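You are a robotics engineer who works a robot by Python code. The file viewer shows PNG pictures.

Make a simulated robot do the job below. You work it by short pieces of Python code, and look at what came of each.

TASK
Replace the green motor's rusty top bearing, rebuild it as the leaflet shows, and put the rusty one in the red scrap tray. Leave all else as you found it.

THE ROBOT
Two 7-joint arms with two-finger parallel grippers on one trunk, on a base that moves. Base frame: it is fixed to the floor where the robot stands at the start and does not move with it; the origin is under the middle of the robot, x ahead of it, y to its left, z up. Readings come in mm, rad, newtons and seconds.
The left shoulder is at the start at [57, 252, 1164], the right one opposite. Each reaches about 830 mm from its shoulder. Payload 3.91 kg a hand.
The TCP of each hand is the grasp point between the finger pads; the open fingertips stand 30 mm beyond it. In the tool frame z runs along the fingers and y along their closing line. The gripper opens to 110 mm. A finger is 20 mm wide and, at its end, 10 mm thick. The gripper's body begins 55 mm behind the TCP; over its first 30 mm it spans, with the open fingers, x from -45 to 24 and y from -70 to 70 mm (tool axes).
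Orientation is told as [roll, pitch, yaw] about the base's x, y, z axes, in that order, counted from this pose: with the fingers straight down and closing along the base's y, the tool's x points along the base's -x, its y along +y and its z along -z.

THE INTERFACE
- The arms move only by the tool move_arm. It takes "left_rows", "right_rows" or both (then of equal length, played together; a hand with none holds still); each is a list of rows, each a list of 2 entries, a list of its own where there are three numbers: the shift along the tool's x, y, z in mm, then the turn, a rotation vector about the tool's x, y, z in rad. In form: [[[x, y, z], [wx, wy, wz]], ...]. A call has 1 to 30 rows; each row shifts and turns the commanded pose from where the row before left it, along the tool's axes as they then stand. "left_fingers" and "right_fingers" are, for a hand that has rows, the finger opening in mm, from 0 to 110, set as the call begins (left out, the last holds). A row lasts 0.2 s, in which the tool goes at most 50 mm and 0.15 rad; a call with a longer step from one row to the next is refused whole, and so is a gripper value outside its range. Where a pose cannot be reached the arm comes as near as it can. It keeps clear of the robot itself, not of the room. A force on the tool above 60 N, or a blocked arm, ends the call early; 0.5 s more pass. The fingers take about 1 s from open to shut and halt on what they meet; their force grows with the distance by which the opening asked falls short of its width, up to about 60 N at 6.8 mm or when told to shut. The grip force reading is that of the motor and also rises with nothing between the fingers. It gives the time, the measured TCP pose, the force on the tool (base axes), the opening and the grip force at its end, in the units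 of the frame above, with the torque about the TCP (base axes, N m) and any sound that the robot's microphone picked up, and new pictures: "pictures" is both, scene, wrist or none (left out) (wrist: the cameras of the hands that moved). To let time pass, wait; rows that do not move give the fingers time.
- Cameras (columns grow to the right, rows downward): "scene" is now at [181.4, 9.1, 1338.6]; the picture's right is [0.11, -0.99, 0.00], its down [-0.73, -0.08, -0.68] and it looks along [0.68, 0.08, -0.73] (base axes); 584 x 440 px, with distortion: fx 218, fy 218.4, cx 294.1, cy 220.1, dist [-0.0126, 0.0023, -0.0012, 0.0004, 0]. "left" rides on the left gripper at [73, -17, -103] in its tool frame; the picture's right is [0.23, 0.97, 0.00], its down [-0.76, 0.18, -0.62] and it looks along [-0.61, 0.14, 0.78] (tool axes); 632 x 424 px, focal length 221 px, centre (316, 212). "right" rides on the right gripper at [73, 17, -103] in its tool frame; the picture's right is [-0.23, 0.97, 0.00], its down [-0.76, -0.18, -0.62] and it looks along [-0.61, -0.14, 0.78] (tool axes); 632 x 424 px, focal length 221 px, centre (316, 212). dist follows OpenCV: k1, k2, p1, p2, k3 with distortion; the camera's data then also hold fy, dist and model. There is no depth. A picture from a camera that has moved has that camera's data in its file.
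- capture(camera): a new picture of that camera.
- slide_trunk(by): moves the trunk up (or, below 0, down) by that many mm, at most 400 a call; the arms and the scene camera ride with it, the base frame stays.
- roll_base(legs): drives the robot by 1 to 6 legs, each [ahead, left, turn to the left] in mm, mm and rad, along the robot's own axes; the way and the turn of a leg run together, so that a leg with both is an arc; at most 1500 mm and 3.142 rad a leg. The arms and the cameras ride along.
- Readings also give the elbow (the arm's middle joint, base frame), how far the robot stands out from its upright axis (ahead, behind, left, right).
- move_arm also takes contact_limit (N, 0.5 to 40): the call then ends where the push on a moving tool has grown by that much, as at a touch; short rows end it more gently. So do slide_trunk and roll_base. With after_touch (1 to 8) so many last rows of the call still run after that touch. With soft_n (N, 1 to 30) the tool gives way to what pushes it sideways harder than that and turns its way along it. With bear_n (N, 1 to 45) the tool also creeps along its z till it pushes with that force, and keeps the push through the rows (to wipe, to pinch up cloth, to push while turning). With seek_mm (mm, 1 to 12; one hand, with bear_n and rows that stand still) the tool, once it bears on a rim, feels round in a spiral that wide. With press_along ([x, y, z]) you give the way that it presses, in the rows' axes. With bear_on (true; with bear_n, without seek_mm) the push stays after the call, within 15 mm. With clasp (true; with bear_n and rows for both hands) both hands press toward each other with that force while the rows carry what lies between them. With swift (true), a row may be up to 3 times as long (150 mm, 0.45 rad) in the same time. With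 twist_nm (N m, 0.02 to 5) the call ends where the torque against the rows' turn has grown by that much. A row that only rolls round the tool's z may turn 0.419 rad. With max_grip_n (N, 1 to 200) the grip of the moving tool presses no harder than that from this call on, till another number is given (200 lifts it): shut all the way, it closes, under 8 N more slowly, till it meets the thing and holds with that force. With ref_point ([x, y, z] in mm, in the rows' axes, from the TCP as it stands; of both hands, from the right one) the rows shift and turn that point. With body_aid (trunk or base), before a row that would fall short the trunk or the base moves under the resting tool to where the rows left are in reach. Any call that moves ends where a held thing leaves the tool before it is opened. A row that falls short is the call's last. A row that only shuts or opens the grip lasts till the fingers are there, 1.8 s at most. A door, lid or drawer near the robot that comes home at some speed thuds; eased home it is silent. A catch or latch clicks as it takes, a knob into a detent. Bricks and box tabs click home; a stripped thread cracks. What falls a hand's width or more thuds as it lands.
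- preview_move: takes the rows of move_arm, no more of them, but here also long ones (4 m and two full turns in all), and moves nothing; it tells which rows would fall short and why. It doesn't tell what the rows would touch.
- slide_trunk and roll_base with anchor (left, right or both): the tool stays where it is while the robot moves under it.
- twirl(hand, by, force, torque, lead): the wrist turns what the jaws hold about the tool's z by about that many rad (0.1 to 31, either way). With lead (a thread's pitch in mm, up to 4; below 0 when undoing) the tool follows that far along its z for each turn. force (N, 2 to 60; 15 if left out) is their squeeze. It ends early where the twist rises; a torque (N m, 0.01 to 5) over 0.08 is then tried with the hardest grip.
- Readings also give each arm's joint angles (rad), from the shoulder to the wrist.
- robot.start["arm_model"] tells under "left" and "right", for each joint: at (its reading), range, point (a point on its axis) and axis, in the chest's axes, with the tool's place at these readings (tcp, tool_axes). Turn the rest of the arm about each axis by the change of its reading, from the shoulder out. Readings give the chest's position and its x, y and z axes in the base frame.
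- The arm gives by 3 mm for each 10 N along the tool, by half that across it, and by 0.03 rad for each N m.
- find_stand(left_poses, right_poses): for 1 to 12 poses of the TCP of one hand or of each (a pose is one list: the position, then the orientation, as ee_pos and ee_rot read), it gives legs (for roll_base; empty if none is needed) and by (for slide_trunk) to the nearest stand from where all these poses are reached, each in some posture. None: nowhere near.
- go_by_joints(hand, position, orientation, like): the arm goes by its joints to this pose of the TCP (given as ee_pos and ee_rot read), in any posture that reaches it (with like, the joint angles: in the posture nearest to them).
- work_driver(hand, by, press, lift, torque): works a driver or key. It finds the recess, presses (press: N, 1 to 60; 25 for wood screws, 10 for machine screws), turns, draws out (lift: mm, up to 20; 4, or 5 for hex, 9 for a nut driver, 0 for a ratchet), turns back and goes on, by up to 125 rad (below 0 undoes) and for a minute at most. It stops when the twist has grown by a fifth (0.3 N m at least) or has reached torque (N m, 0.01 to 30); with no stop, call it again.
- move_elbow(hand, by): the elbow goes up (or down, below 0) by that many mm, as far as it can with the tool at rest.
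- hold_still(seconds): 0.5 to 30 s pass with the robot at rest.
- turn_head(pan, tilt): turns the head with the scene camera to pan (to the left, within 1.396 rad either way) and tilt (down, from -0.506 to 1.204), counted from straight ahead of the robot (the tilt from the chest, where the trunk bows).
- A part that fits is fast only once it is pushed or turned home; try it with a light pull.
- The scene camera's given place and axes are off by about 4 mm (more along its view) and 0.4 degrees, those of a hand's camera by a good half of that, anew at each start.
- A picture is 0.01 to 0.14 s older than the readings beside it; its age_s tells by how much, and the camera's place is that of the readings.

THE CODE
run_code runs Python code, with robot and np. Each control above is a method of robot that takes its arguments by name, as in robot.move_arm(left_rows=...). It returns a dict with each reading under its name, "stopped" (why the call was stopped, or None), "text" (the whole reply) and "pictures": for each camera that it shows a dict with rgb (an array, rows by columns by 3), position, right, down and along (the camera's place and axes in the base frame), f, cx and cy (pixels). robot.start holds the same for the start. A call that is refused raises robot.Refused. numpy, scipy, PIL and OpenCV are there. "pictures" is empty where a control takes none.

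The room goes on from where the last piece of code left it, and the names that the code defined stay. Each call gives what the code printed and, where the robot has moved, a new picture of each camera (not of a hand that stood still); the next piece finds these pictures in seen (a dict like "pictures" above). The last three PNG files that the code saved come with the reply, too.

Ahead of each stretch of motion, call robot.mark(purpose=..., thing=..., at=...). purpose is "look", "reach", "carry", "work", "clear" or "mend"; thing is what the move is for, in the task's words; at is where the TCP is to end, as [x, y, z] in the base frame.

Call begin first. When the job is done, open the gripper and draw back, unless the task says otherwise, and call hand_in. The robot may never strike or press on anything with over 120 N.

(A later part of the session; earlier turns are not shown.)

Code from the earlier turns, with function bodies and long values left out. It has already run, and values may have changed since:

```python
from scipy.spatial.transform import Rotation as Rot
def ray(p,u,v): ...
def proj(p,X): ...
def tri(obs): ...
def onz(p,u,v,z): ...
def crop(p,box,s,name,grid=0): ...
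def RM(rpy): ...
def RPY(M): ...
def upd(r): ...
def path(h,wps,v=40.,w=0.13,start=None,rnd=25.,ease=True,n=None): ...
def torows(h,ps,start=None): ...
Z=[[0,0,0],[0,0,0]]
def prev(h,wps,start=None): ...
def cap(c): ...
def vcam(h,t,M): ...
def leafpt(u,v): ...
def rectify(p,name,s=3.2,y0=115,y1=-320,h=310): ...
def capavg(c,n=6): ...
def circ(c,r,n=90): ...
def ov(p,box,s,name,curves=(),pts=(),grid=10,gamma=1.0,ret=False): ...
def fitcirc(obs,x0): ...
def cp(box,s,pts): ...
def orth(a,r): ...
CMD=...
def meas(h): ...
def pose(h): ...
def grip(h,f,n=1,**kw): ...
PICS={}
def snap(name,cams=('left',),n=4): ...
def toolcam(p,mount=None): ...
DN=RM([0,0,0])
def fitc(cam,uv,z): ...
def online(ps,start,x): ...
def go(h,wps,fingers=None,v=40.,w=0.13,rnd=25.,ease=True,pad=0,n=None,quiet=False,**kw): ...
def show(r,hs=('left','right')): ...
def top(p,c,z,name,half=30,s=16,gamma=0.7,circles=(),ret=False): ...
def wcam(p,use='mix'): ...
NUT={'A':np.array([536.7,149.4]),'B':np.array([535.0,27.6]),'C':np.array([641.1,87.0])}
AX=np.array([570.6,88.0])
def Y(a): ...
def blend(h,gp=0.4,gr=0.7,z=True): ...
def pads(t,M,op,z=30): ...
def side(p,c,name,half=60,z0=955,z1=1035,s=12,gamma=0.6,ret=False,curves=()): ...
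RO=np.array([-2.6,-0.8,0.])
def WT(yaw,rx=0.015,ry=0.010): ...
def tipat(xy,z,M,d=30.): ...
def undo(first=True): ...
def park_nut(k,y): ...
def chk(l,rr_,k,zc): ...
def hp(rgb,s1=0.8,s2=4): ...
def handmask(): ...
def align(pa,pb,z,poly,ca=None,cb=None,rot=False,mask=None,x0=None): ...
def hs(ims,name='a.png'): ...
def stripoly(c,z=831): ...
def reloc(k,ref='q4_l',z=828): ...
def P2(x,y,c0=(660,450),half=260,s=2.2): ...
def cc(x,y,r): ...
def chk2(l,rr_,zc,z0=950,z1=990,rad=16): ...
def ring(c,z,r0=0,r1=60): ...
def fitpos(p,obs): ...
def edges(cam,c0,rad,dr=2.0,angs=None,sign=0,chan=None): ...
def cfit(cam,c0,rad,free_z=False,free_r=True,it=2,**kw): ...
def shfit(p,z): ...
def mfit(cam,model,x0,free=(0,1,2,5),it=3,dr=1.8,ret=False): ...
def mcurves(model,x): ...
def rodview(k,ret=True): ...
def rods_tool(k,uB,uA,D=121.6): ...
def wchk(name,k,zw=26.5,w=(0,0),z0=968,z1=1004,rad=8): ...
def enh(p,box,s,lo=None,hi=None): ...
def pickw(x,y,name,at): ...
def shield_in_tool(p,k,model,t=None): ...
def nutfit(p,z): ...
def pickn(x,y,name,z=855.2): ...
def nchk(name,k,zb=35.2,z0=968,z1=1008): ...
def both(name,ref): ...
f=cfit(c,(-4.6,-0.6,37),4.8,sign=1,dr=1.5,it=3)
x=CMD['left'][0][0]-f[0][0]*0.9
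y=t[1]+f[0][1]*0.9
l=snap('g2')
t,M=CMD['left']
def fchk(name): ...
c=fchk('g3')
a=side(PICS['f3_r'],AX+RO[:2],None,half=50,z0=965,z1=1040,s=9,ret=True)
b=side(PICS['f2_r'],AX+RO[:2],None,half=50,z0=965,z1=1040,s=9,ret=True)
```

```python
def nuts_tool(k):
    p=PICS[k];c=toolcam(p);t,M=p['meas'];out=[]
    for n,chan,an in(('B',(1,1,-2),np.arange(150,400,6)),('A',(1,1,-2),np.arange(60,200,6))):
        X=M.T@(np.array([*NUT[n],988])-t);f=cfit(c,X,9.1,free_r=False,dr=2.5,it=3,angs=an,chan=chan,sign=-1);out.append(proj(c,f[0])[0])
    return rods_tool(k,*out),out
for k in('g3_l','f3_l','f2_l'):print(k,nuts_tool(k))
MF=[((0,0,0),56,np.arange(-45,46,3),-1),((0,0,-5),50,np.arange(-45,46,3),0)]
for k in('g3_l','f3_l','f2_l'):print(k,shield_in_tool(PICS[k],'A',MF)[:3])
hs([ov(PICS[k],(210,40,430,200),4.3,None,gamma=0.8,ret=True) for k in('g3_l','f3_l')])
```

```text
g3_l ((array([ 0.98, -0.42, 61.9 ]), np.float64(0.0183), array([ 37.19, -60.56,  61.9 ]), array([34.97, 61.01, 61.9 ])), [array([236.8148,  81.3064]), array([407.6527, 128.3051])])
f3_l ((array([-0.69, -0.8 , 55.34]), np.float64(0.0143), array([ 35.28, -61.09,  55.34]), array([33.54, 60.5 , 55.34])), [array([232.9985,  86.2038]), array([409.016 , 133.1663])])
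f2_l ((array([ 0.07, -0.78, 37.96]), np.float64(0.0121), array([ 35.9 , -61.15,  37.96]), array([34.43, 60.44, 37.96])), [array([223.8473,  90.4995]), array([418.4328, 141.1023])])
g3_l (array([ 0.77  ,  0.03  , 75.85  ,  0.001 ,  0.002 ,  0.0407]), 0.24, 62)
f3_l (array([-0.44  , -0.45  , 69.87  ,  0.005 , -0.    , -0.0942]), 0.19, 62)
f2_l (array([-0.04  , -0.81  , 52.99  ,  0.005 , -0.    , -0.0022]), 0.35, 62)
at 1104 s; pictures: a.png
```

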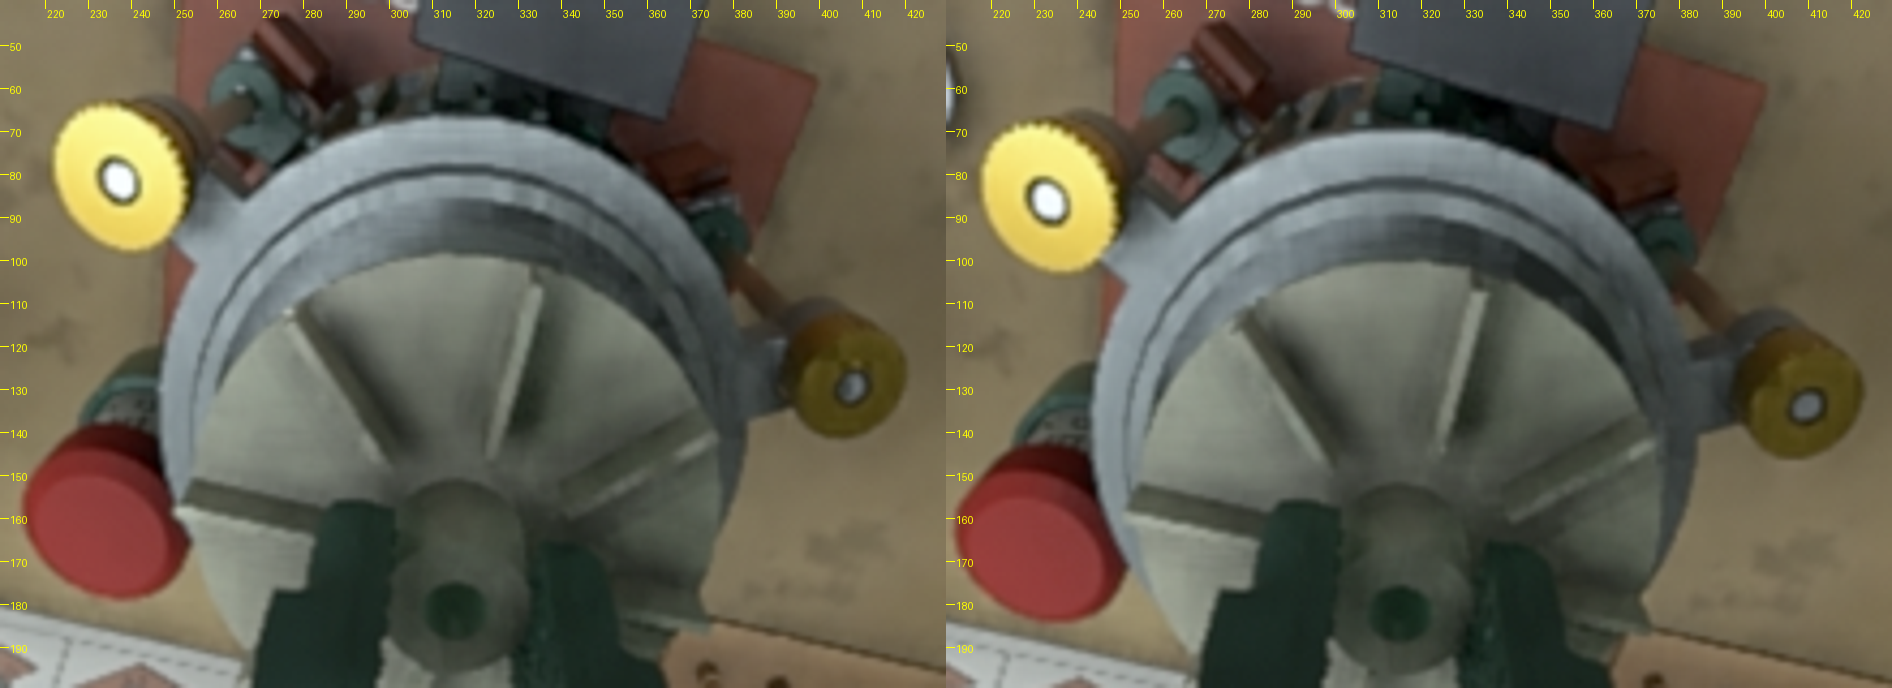

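```python
t=CMD['left'][0].copy()
r=go('left',[(t+[-0.1,0.35,-1],None),(t+[-0.1,0.35,-25],None)],v=1.8,rnd=0.1,ease=False,contact_limit=5)
c=fchk('g4')
```

```text
left pos [ 571.2   88.2 1026.1] cmd [ 570.1   88.1 1025. ] rot [ 0.001 -0.004  0.005] F [0.2, 0.2, 2.7] M [0.05, -0.07, 0.02] open 20.8 grip 47.6 q [ 1.99  0.52 -1.4   2.09  1.65 -1.72  1.58]
   t 1107.1 stopped None {}
at 1107 s; pictures: scene, left, a.png
```

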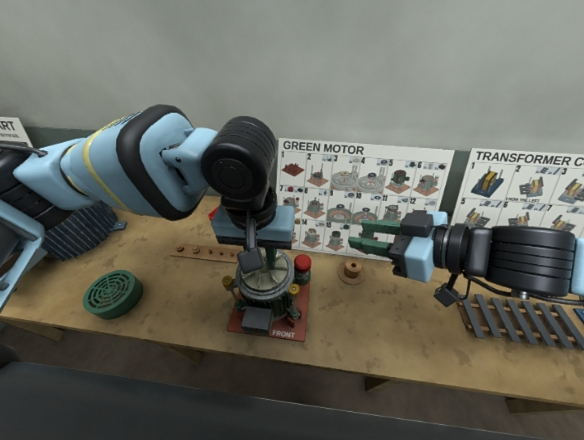

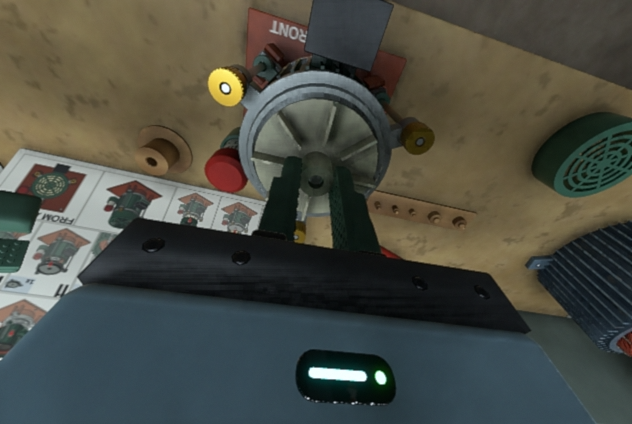

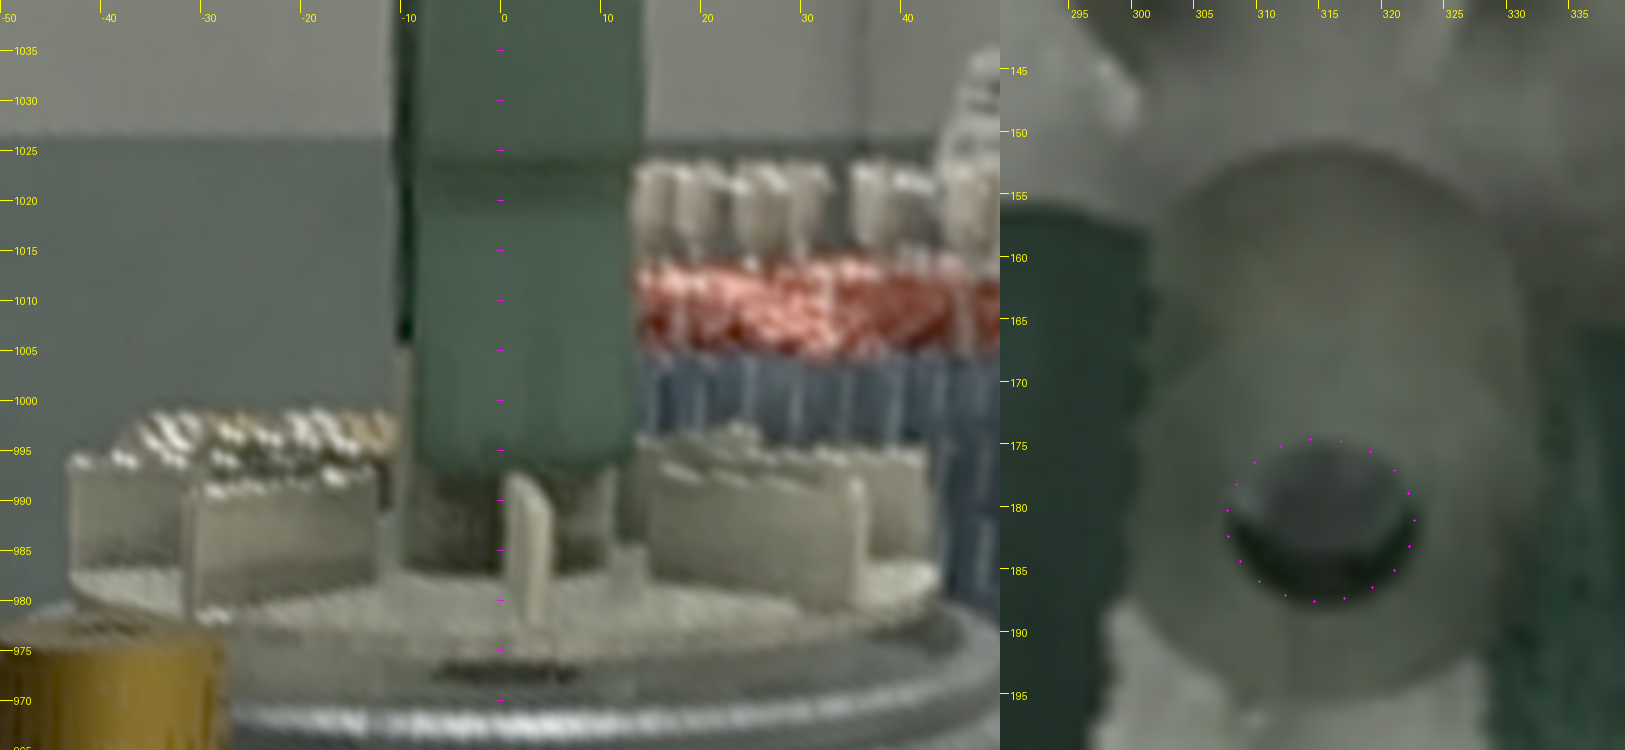

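```python
robot.mark(purpose='work',thing='fan',at=[570.4,88,1025])
r=upd(robot.move_arm(left_rows=[Z]*8,bear_n=22));show(r,('left',))
c=fchk('g5')
hs([enh(PICS[k],(300,165,332,198),15,10,110) for k in('g4_l','g5_l','f2_l')],'b.png')
```

```text
left pos [ 570.8   88.6 1025.2] cmd [ 570.1   88.1 1025. ] rot [-0.004 -0.004  0.003] F [0.2, 0.6, 20.8] M [0.08, 0.14, 0.01] open 20.8 grip 47.8 q [ 1.98  0.52 -1.4   2.09  1.64 -1.72  1.57]
   t 1108.8 stopped None {'left_mean force': [-0.08, -0.08, 18.68], 'right_mean force': [0.01, 0.01, 0.04], 'heard': 'snap'}
at 1109 s; pictures: scene, a.png, b.png
```

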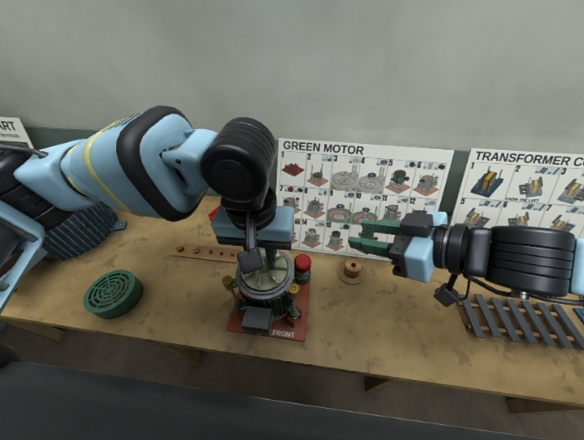

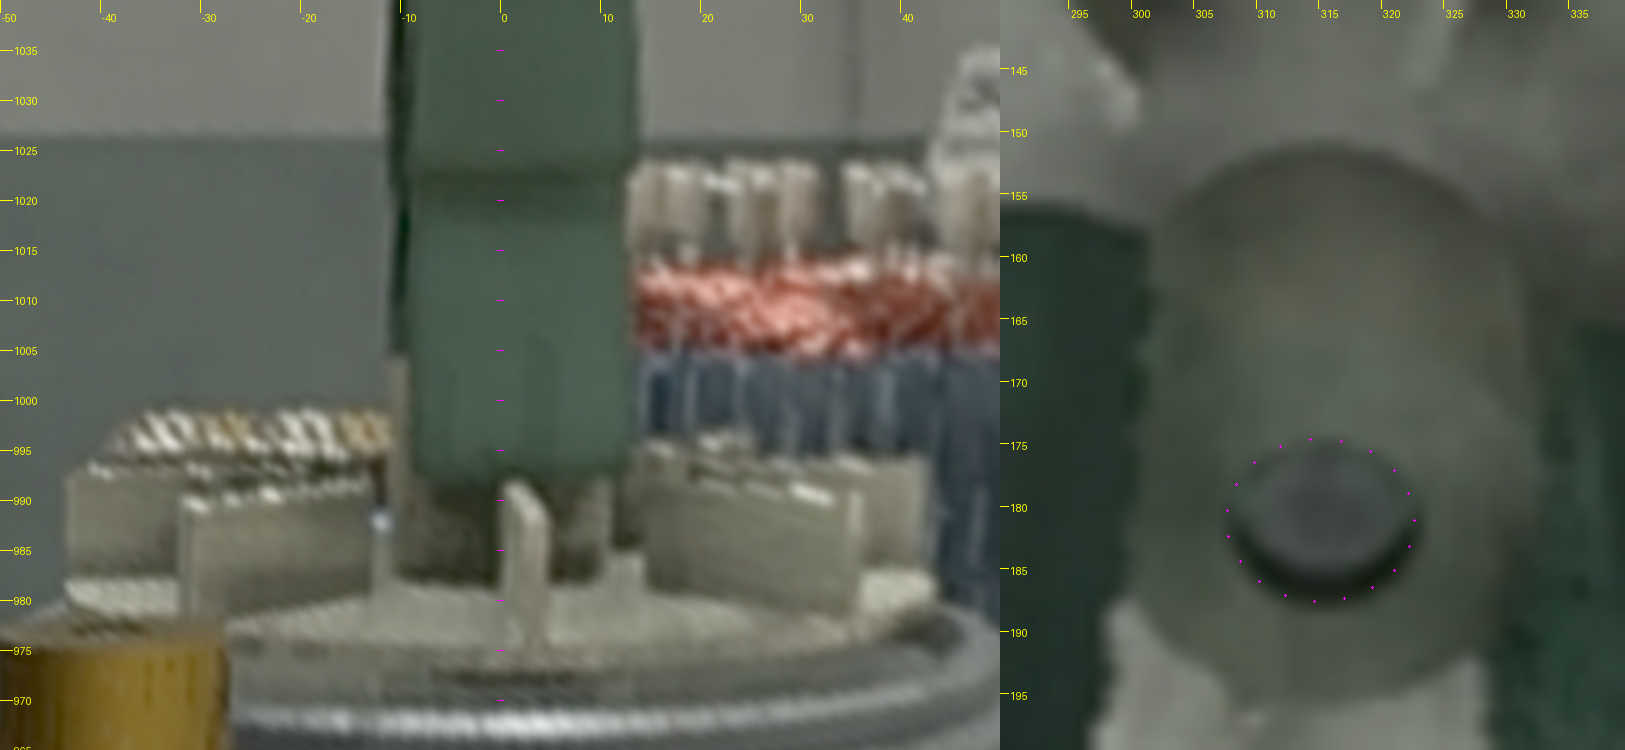

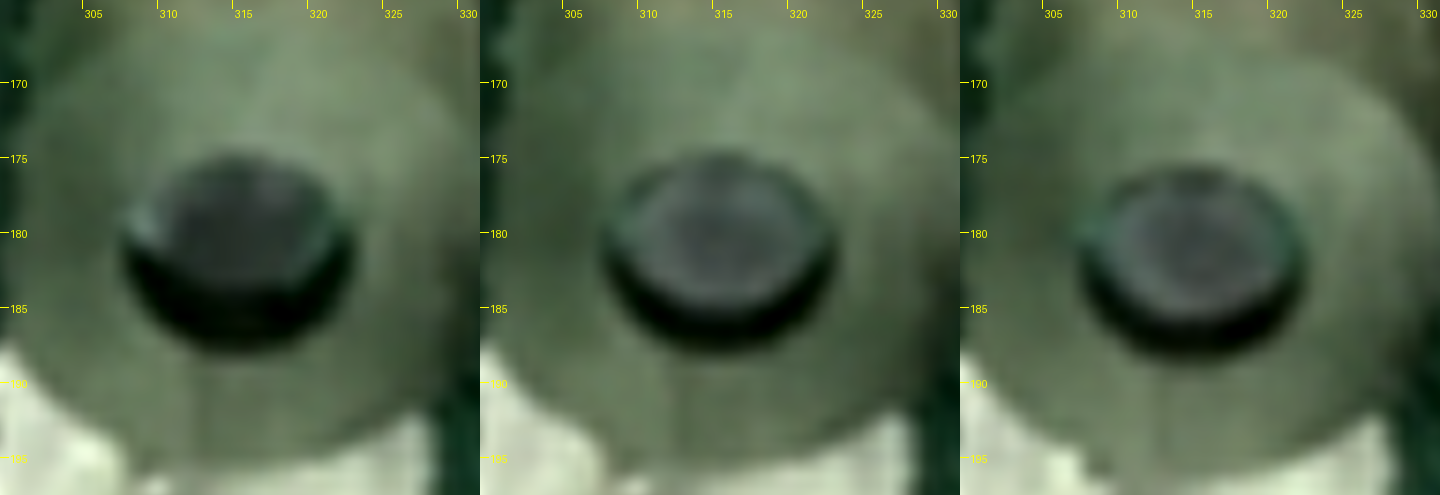

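```python
t,M=CMD['left'];CMD['left']=(np.array([t[0],t[1],1025.2-6.2]),M)
r=go('left',[(CMD['left'][0]+[0,0,5.6],None)],v=2,ease=False,pad=3)
F=r['left_mean force'][2];dz=max(0.3,(F+2.5)*0.3);print(F,dz)
r=go('left',[(CMD['left'][0]+[0,0,dz],None)],v=2,ease=False,pad=3)
l=snap('g6')
hs([enh(PICS[k],(300,165,332,198),15,10,110) for k in('g5_l','g6_l')],'b.png')
```

```text
left pos [ 570.8   88.9 1025.2] cmd [ 570.1   88.1 1024.6] rot [-0.004 -0.004  0.003] F [0.7, -0.8, 8.9] M [-0.05, -0.01, 0.0] open 20.8 grip 47.7 q [ 1.98  0.53 -1.4   2.09  1.64 -1.72  1.57]
   t 1110.1 stopped None {'left_mean force': [-0.13, -1.2, 8.99], 'right_mean force': [0.16, -0.06, 0.06]}
8.99 3.447
left pos [ 571.1   88.7 1025.2] cmd [ 570.1   88.1 1028. ] rot [-0.002 -0.003  0.003] F [0.1, -0.9, -0.8] M [-0.08, -0.04, 0.01] open 20.8 grip 47.6 q [ 1.98  0.52 -1.4   2.09  1.65 -1.72  1.57]
   t 1111.2 stopped None {'left_mean force': [0.5, -0.83, -0.66], 'right_mean force': [-0.45, 0.19, -0.15]}
at 1111 s; pictures: scene, b.png
```

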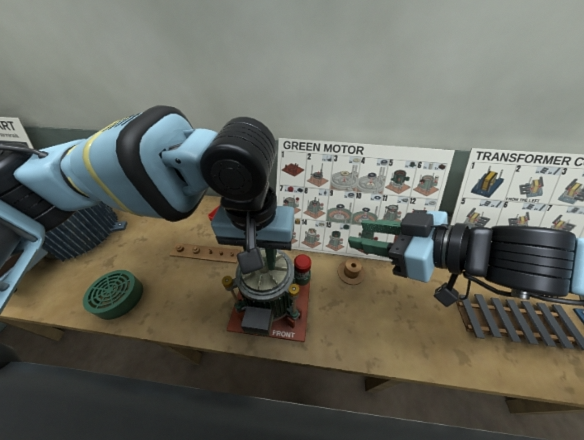

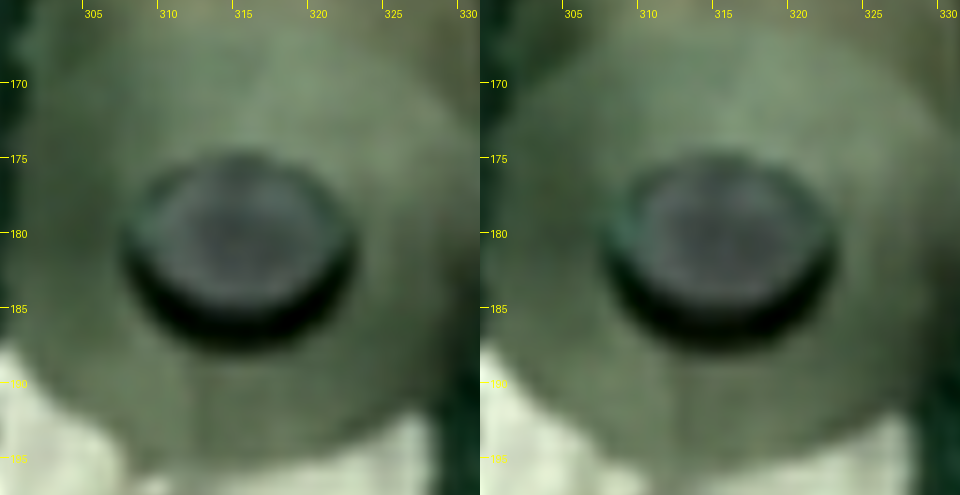

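```python
CMD['left']=(np.array([570.3,88.2,1025.5]),CMD['left'][1])
r=go('left',[(CMD['left'][0]+[0,0,0.8],None)],v=2,ease=False,pad=3)
l=snap('g7')
hs([enh(PICS[k],(300,165,332,198),15,10,110) for k in('g5_l','g7_l')],'b.png')
hs([PICS[k]['rgb'][:300,120:520].repeat(2,0).repeat(2,1) for k in('c2_l','c4_l')],'c.png')
```

```text
left pos [ 571.1   88.7 1025.2] cmd [ 570.3   88.2 1026.3] rot [-0.002 -0.003  0.003] F [0.3, -1.1, -0.7] M [-0.1, -0.02, -0.01] open 20.8 grip 48.0 q [ 1.98  0.52 -1.4   2.09  1.65 -1.72  1.57]
   t 1112.1 stopped None {'left_mean force': [0.48, -1.04, -0.54], 'right_mean force': [-0.24, 0.36, -0.23]}
at 1112 s; pictures: scene, b.png, c.png
```

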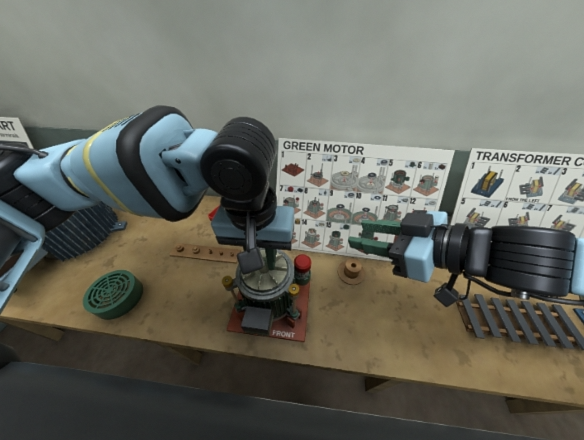

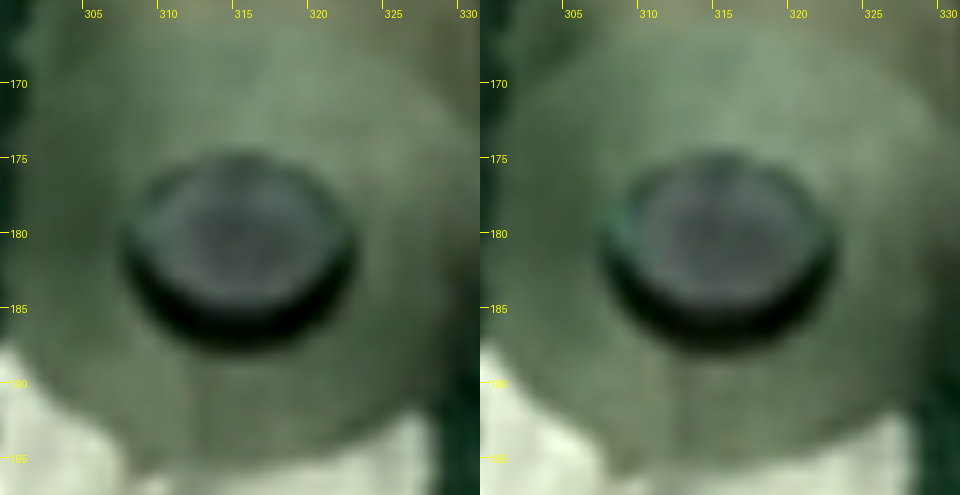

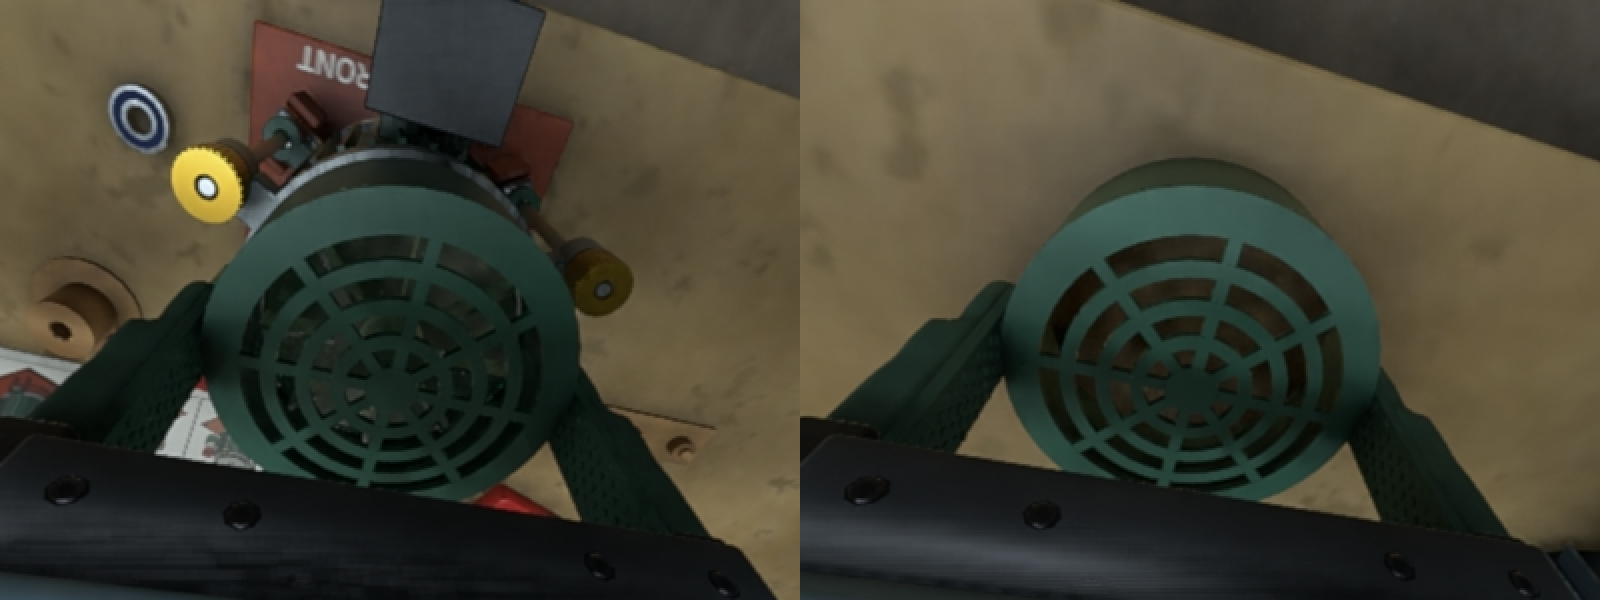

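```python
r=go('left',[(CMD['left'][0]+[0,0,1.2],None)],v=0.6,ease=False,pad=3,contact_limit=3.5)
l=snap('g8')
hs([enh(PICS[k],(300,165,332,198),15,10,110) for k in('g5_l','g8_l')],'b.png')
```

```text
left pos [ 571.6   88.7 1025. ] cmd [ 570.3   88.2 1027.5] rot [-0.006 -0.003  0.003] F [-0.6, -1.6, -3.6] M [-0.16, -0.03, -0.02] open 20.8 grip 48.0 q [ 1.98  0.53 -1.4   2.09  1.65 -1.72  1.57]
   t 1113.5 stopped None {'left_mean force': [0.33, -1.68, -3.39], 'right_mean force': [-0.03, 0.09, -0.05]}
at 1114 s; pictures: scene, b.png
```

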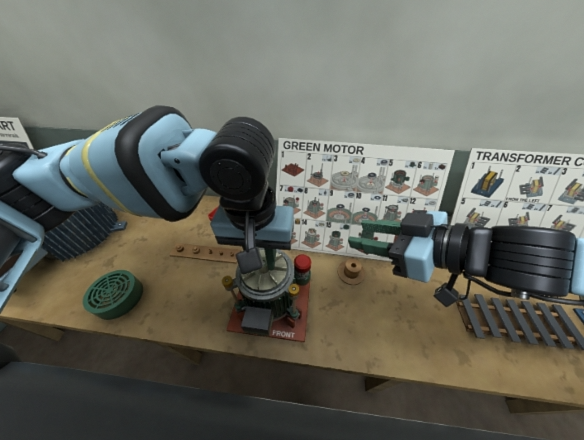

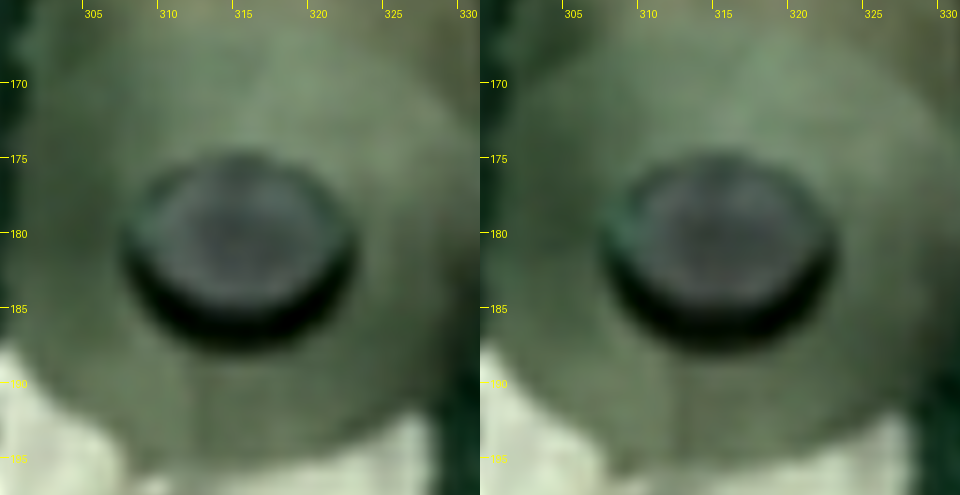

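```python
robot.mark(purpose='clear',thing='fan',at=[570.3,88.2,1055])
t,M=CMD['left'];CMD['left']=(t+[0,0,-0.8],M)
grip('left',36,n=2)
go('left',[((570.3,88.2,1050),None)],v=16,quiet=True)
fchk('g9')
robot.mark(purpose='reach',thing='fan cover',at=[541,469.6,869])
r=go('left',[((560,250,1050),DN),((541,469.5,970),DN),((541,469.5,899),DN)],v=42,rnd=30,fingers=110)
l=snap('h0')
CM=[((0,0,0),54,np.r_[np.arange(-50,51,3),np.arange(130,231,3)],0)]
for k,z in(('c2_l',6.5),('c3_l',6.5),('c4_l',6.5),('h0_l',36.5)):print(k,mfit(toolcam(PICS[k]),CM if z>20 else [((0,0,0),54,np.r_[np.arange(-70,71,3),np.arange(120,145,3),np.arange(215,235,3)],0)],[0,0,z,0,0,0],free=(0,1,2),dr=3,it=4))
x=mfit(toolcam(l),CM,[0,0,36.5,0,0,0],free=(0,1,2),dr=3,it=4)[0]
ov(toolcam(l),(200,60,440,250),6,'b.png',curves=mcurves(CM,x),gamma=0.7)
```

```text
left pos [ 571.4   88.7 1026.6] cmd [ 570.3   88.2 1026.7] rot [ 0.005 -0.002  0.004] F [-0.1, 0.5, 0.1] M [-0.02, 0.0, 0.03] open 35.5 grip 0.0 q [ 1.99  0.52 -1.4   2.09  1.65 -1.72  1.57]
   t 1114.3 stopped None {'left_mean force': [-0.52, -0.56, -1.13], 'right_mean force': [0.16, -0.08, 0.04]}
left pos [540.6 470.2 900.2] cmd [541.  469.5 899. ] rot [ 0.003 -0.003  0.002] F [1.1, 0.3, -0.8] M [-0.01, 0.0, 0.0] open 109.6 grip 0.0 q [ 1.59  1.59 -1.42  2.07  1.46 -1.35  0.49]
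   t 1118.3 stopped None {}
c2_l (array([-0.15, -0.02,  5.35,  0.  ,  0.  ,  0.  ]), 0.53, 63)
c3_l (array([-0.16, -0.04,  5.53,  0.  ,  0.  ,  0.  ]), 0.46, 63)
c4_l (array([-0.34,  0.09,  5.83,  0.  ,  0.  ,  0.  ]), 0.19, 59)
h0_l (array([-2.06, -0.83, 38.45,  0.  ,  0.  ,  0.  ]), 0.13, 68)
at 1118 s; pictures: scene, left, a.png, b.png
```

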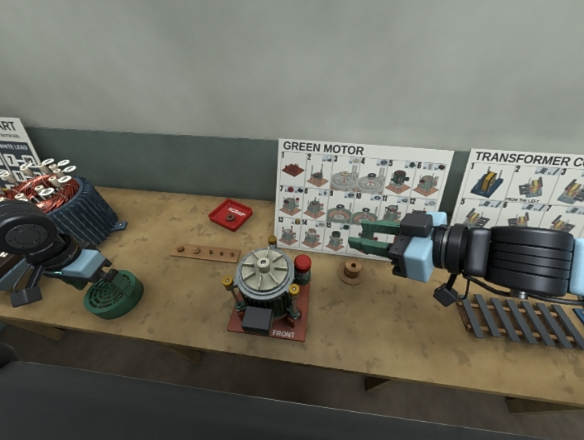

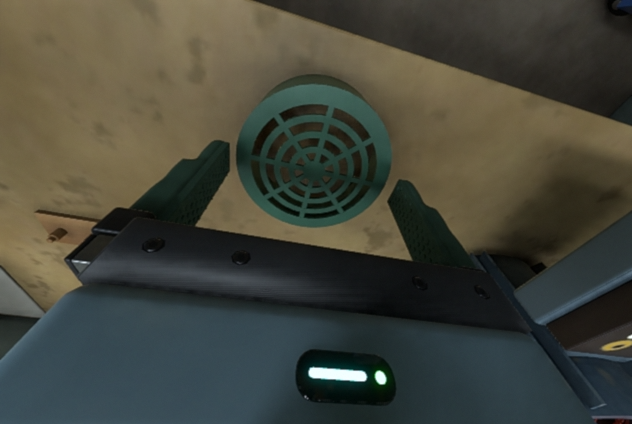

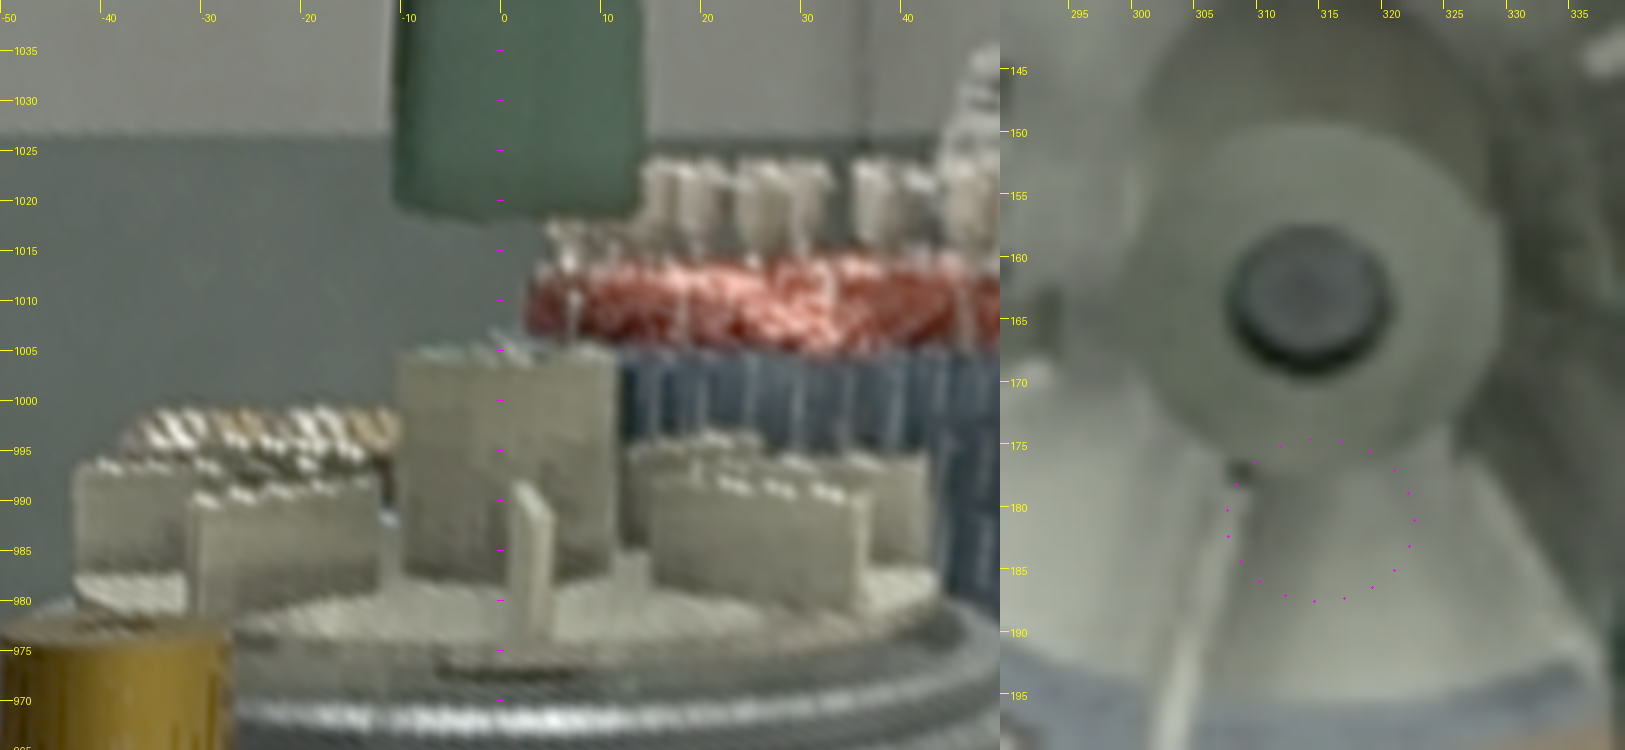

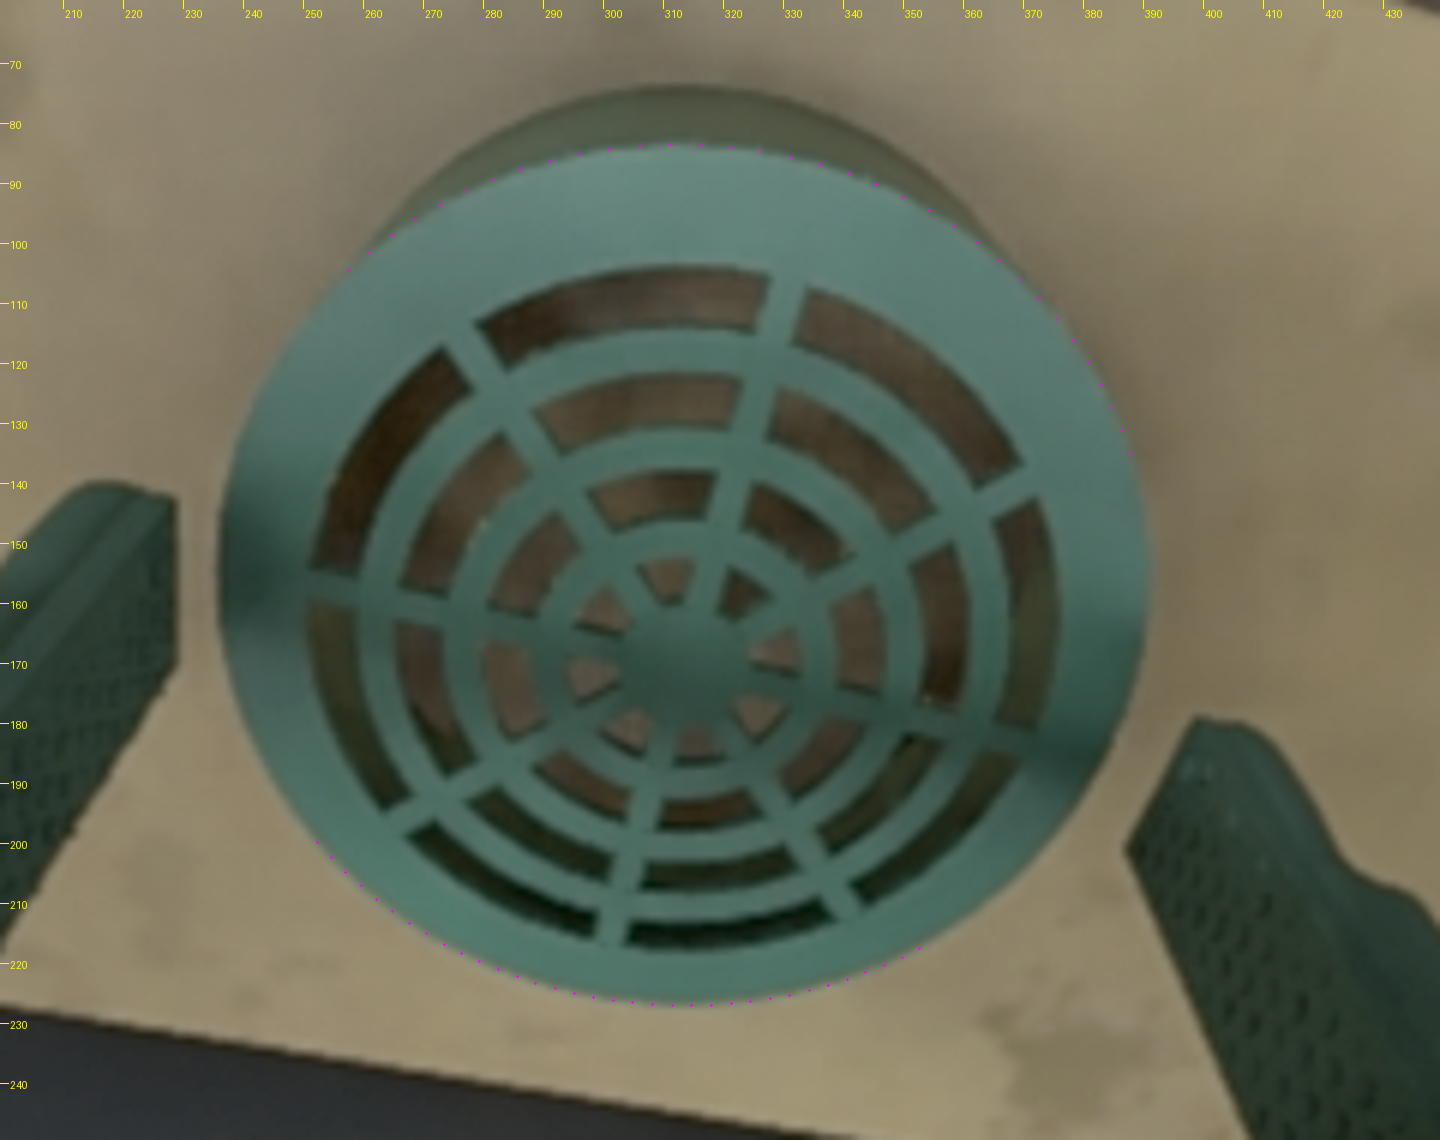

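```python
r=go('left',[((542.7,468.7,895),DN),((542.7,468.7,867.6),DN)],v=4.5,rnd=1.5,contact_limit=3)
l=snap('h1')
CM2=[((0,0,0),54,np.r_[np.arange(-70,71,3),np.arange(120,145,3),np.arange(215,235,3)],0)]
print(mfit(toolcam(l),CM2,[0,0,CMD['left'][0][2]-861.5,0,0,0],free=(0,1,2),dr=3,it=4))
```

```text
left pos [540.3 467.9 866.9] cmd [542.7 468.7 867.6] rot [ 0.003 -0.003  0.004] F [-0.4, 0.1, -0.2] M [-0.01, 0.01, -0.03] open 109.6 grip 0.1 q [ 1.53  1.55 -1.45  2.04  1.4  -1.27  0.51]
   t 1120.4 stopped None {}
(array([-0.14,  0.68,  5.28,  0.  ,  0.  ,  0.  ]), 0.16, 59)
at 1120 s; pictures: scene, left
```

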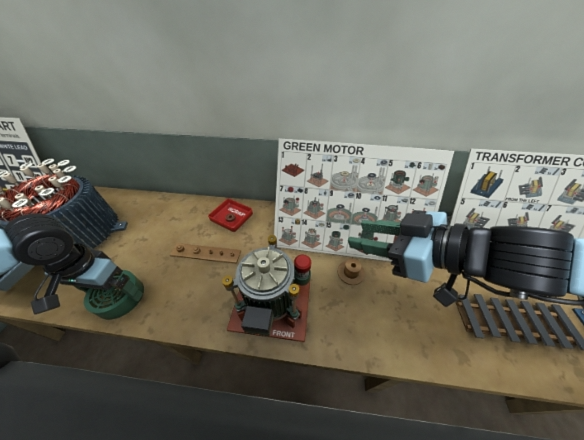

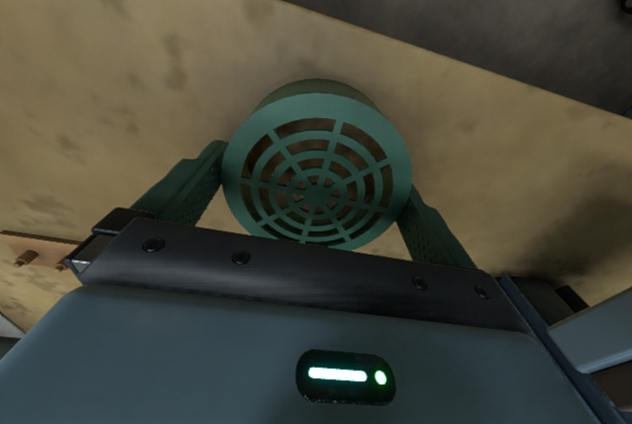

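```python
grip('left',0,max_grip_n=45)
l=snap('h2');print(mfit(toolcam(l),CM2,[0,0,5.5,0,0,0],free=(0,1,2),dr=3,it=4))
robot.mark(purpose='carry',thing='fan cover',at=[570.3,87.8,1020.5])
t,M=CMD['left']
go('left',[(t+[0,0,10],None)],v=7,ease=False,quiet=True)
r=go('left',[((543,460,960),None),((560,270,1082),None),((570.3,87.8,1082),None),((570.3,87.8,1058),None)],v=38,rnd=22)
def cchk(name):
    l,rr_=snap(name,('left','right'));c=toolcam(l)
    a=side(rr_,AX+RO[:2],None,half=85,z0=945,z1=1045,s=9,ret=True);a.save('a.png')
    print('cover',mfit(c,CM2,[0,0,5.5,0,0,0],free=(0,1,2),dr=3,it=4)[:2],'nuts',nuts_tool(name+'_l')[0][:2])
cchk('h3')
for k in('c2_l','c3_l'):print(k,nuts_tool(k)[0][:2])
```

```text
left pos [540.9 468.5 866.4] cmd [542.7 468.7 867.6] rot [ 0.003 -0.003  0.004] F [0.4, -0.5, -0.2] M [0.03, 0.03, 0.0] open 107.6 grip 41.2 q [ 1.53  1.55 -1.45  2.04  1.4  -1.27  0.51]
   t 1121.1 stopped None {'left_mean force': [-0.21, -0.03, 0.07], 'right_mean force': [0.12, -0.06, -0.2]}
(array([-0.18,  0.09,  5.14,  0.  ,  0.  ,  0.  ]), 0.2, 59)
left pos [ 569.7   87.2 1057.9] cmd [ 570.3   87.8 1058. ] rot [ 0.003 -0.003  0.004] F [-0.7, 0.4, -0.8] M [-0.01, -0.01, -0.01] open 107.6 grip 41.4 q [ 2.08  0.52 -1.42  2.07  1.74 -1.71  1.57]
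   t 1125.4 stopped None {}
cover (array([-0.05, -0.2 ,  4.44,  0.  ,  0.  ,  0.  ]), 0.57) nuts (array([ 1.12, -0.47, 68.67]), np.float64(0.0192))
c2_l (array([-0.34, -0.5 , 34.88]), np.float64(0.0081))
c3_l (array([-0.22, -0.14, 48.96]), np.float64(0.0094))
at 1125 s; pictures: scene, left, a.png
```

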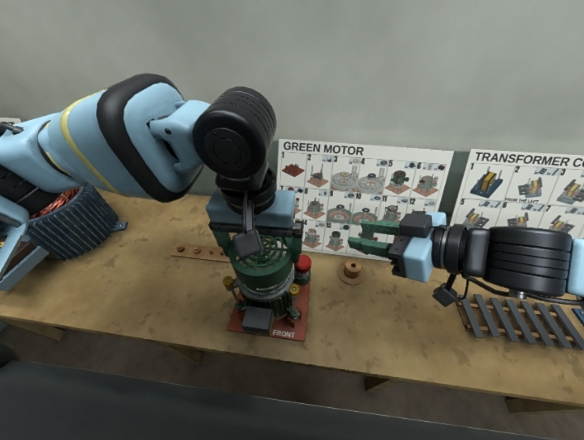

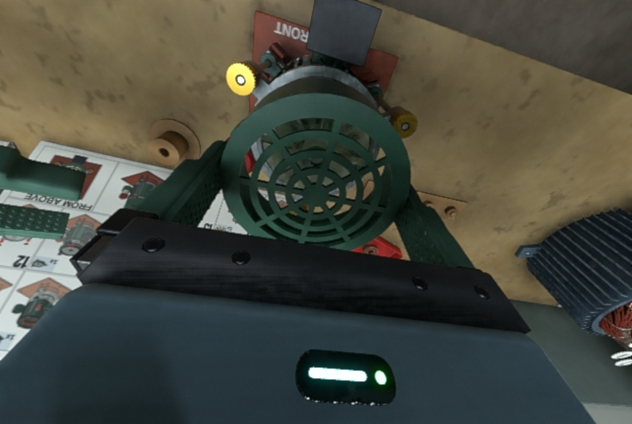

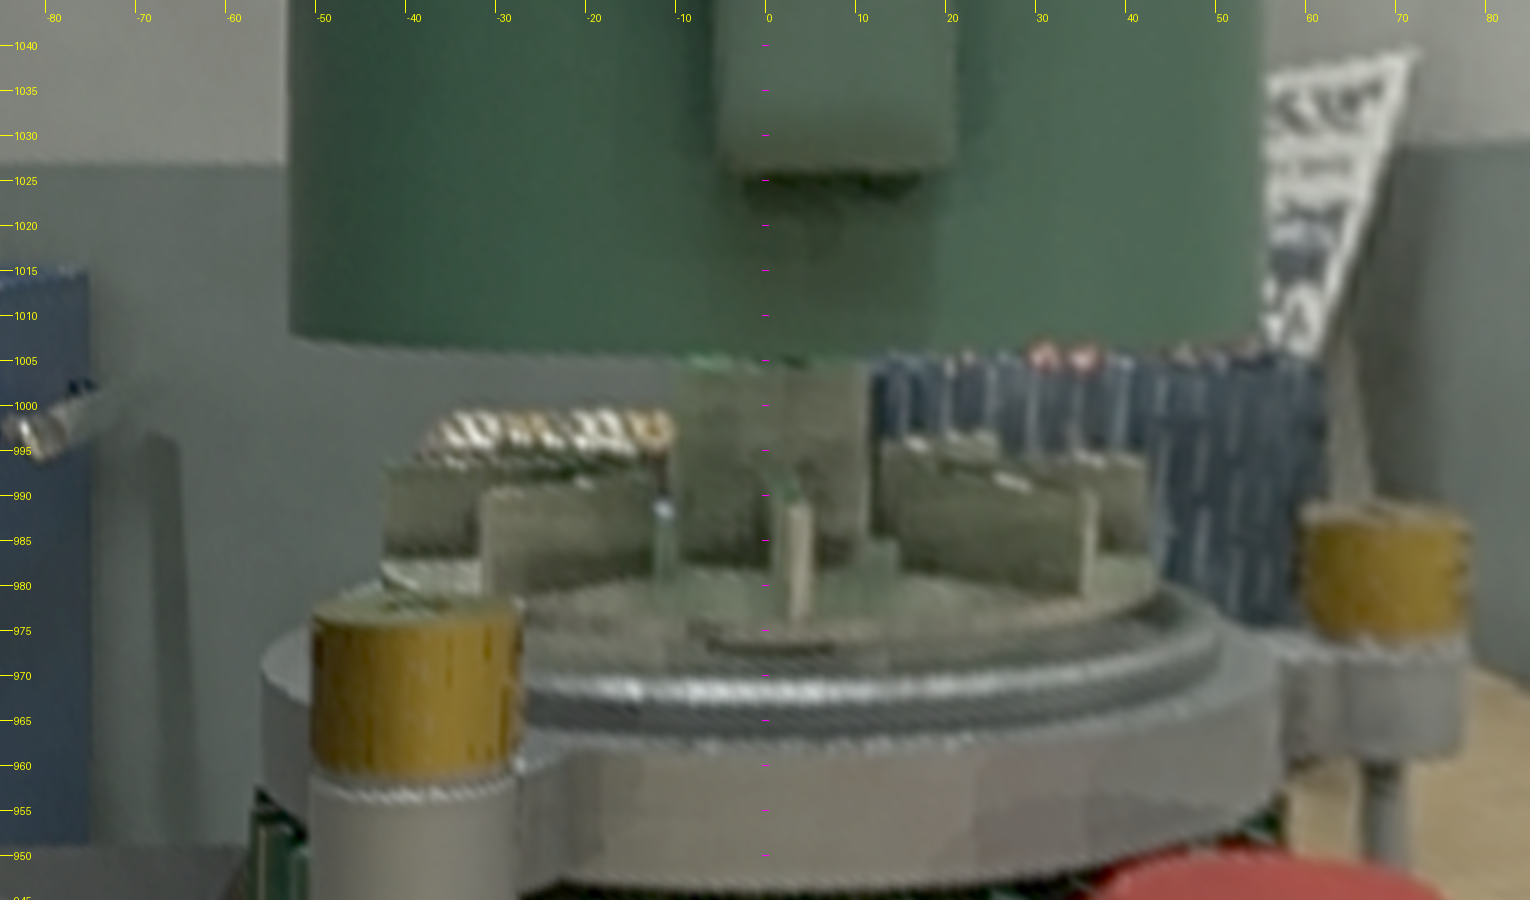

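```python
r=go('left',[((569.4,87.7,1052),None),((569.4,87.7,1029.5),None)],v=5,rnd=2,contact_limit=3)
cchk('h4')
```

```text
left pos [ 569.2   87.4 1029.8] cmd [ 569.4   87.7 1029.5] rot [ 0.003 -0.003  0.004] F [-0.6, -0.2, -0.7] M [0.0, -0.01, -0.03] open 107.6 grip 41.1 q [ 2.03  0.53 -1.45  2.09  1.67 -1.68  1.57]
   t 1127.5 stopped None {}
cover (array([-0.08, -0.05,  5.05,  0.  ,  0.  ,  0.  ]), 0.6) nuts (array([-0.77, -0.78, 41.84]), np.float64(0.018))
at 1128 s; pictures: scene, left, a.png
```

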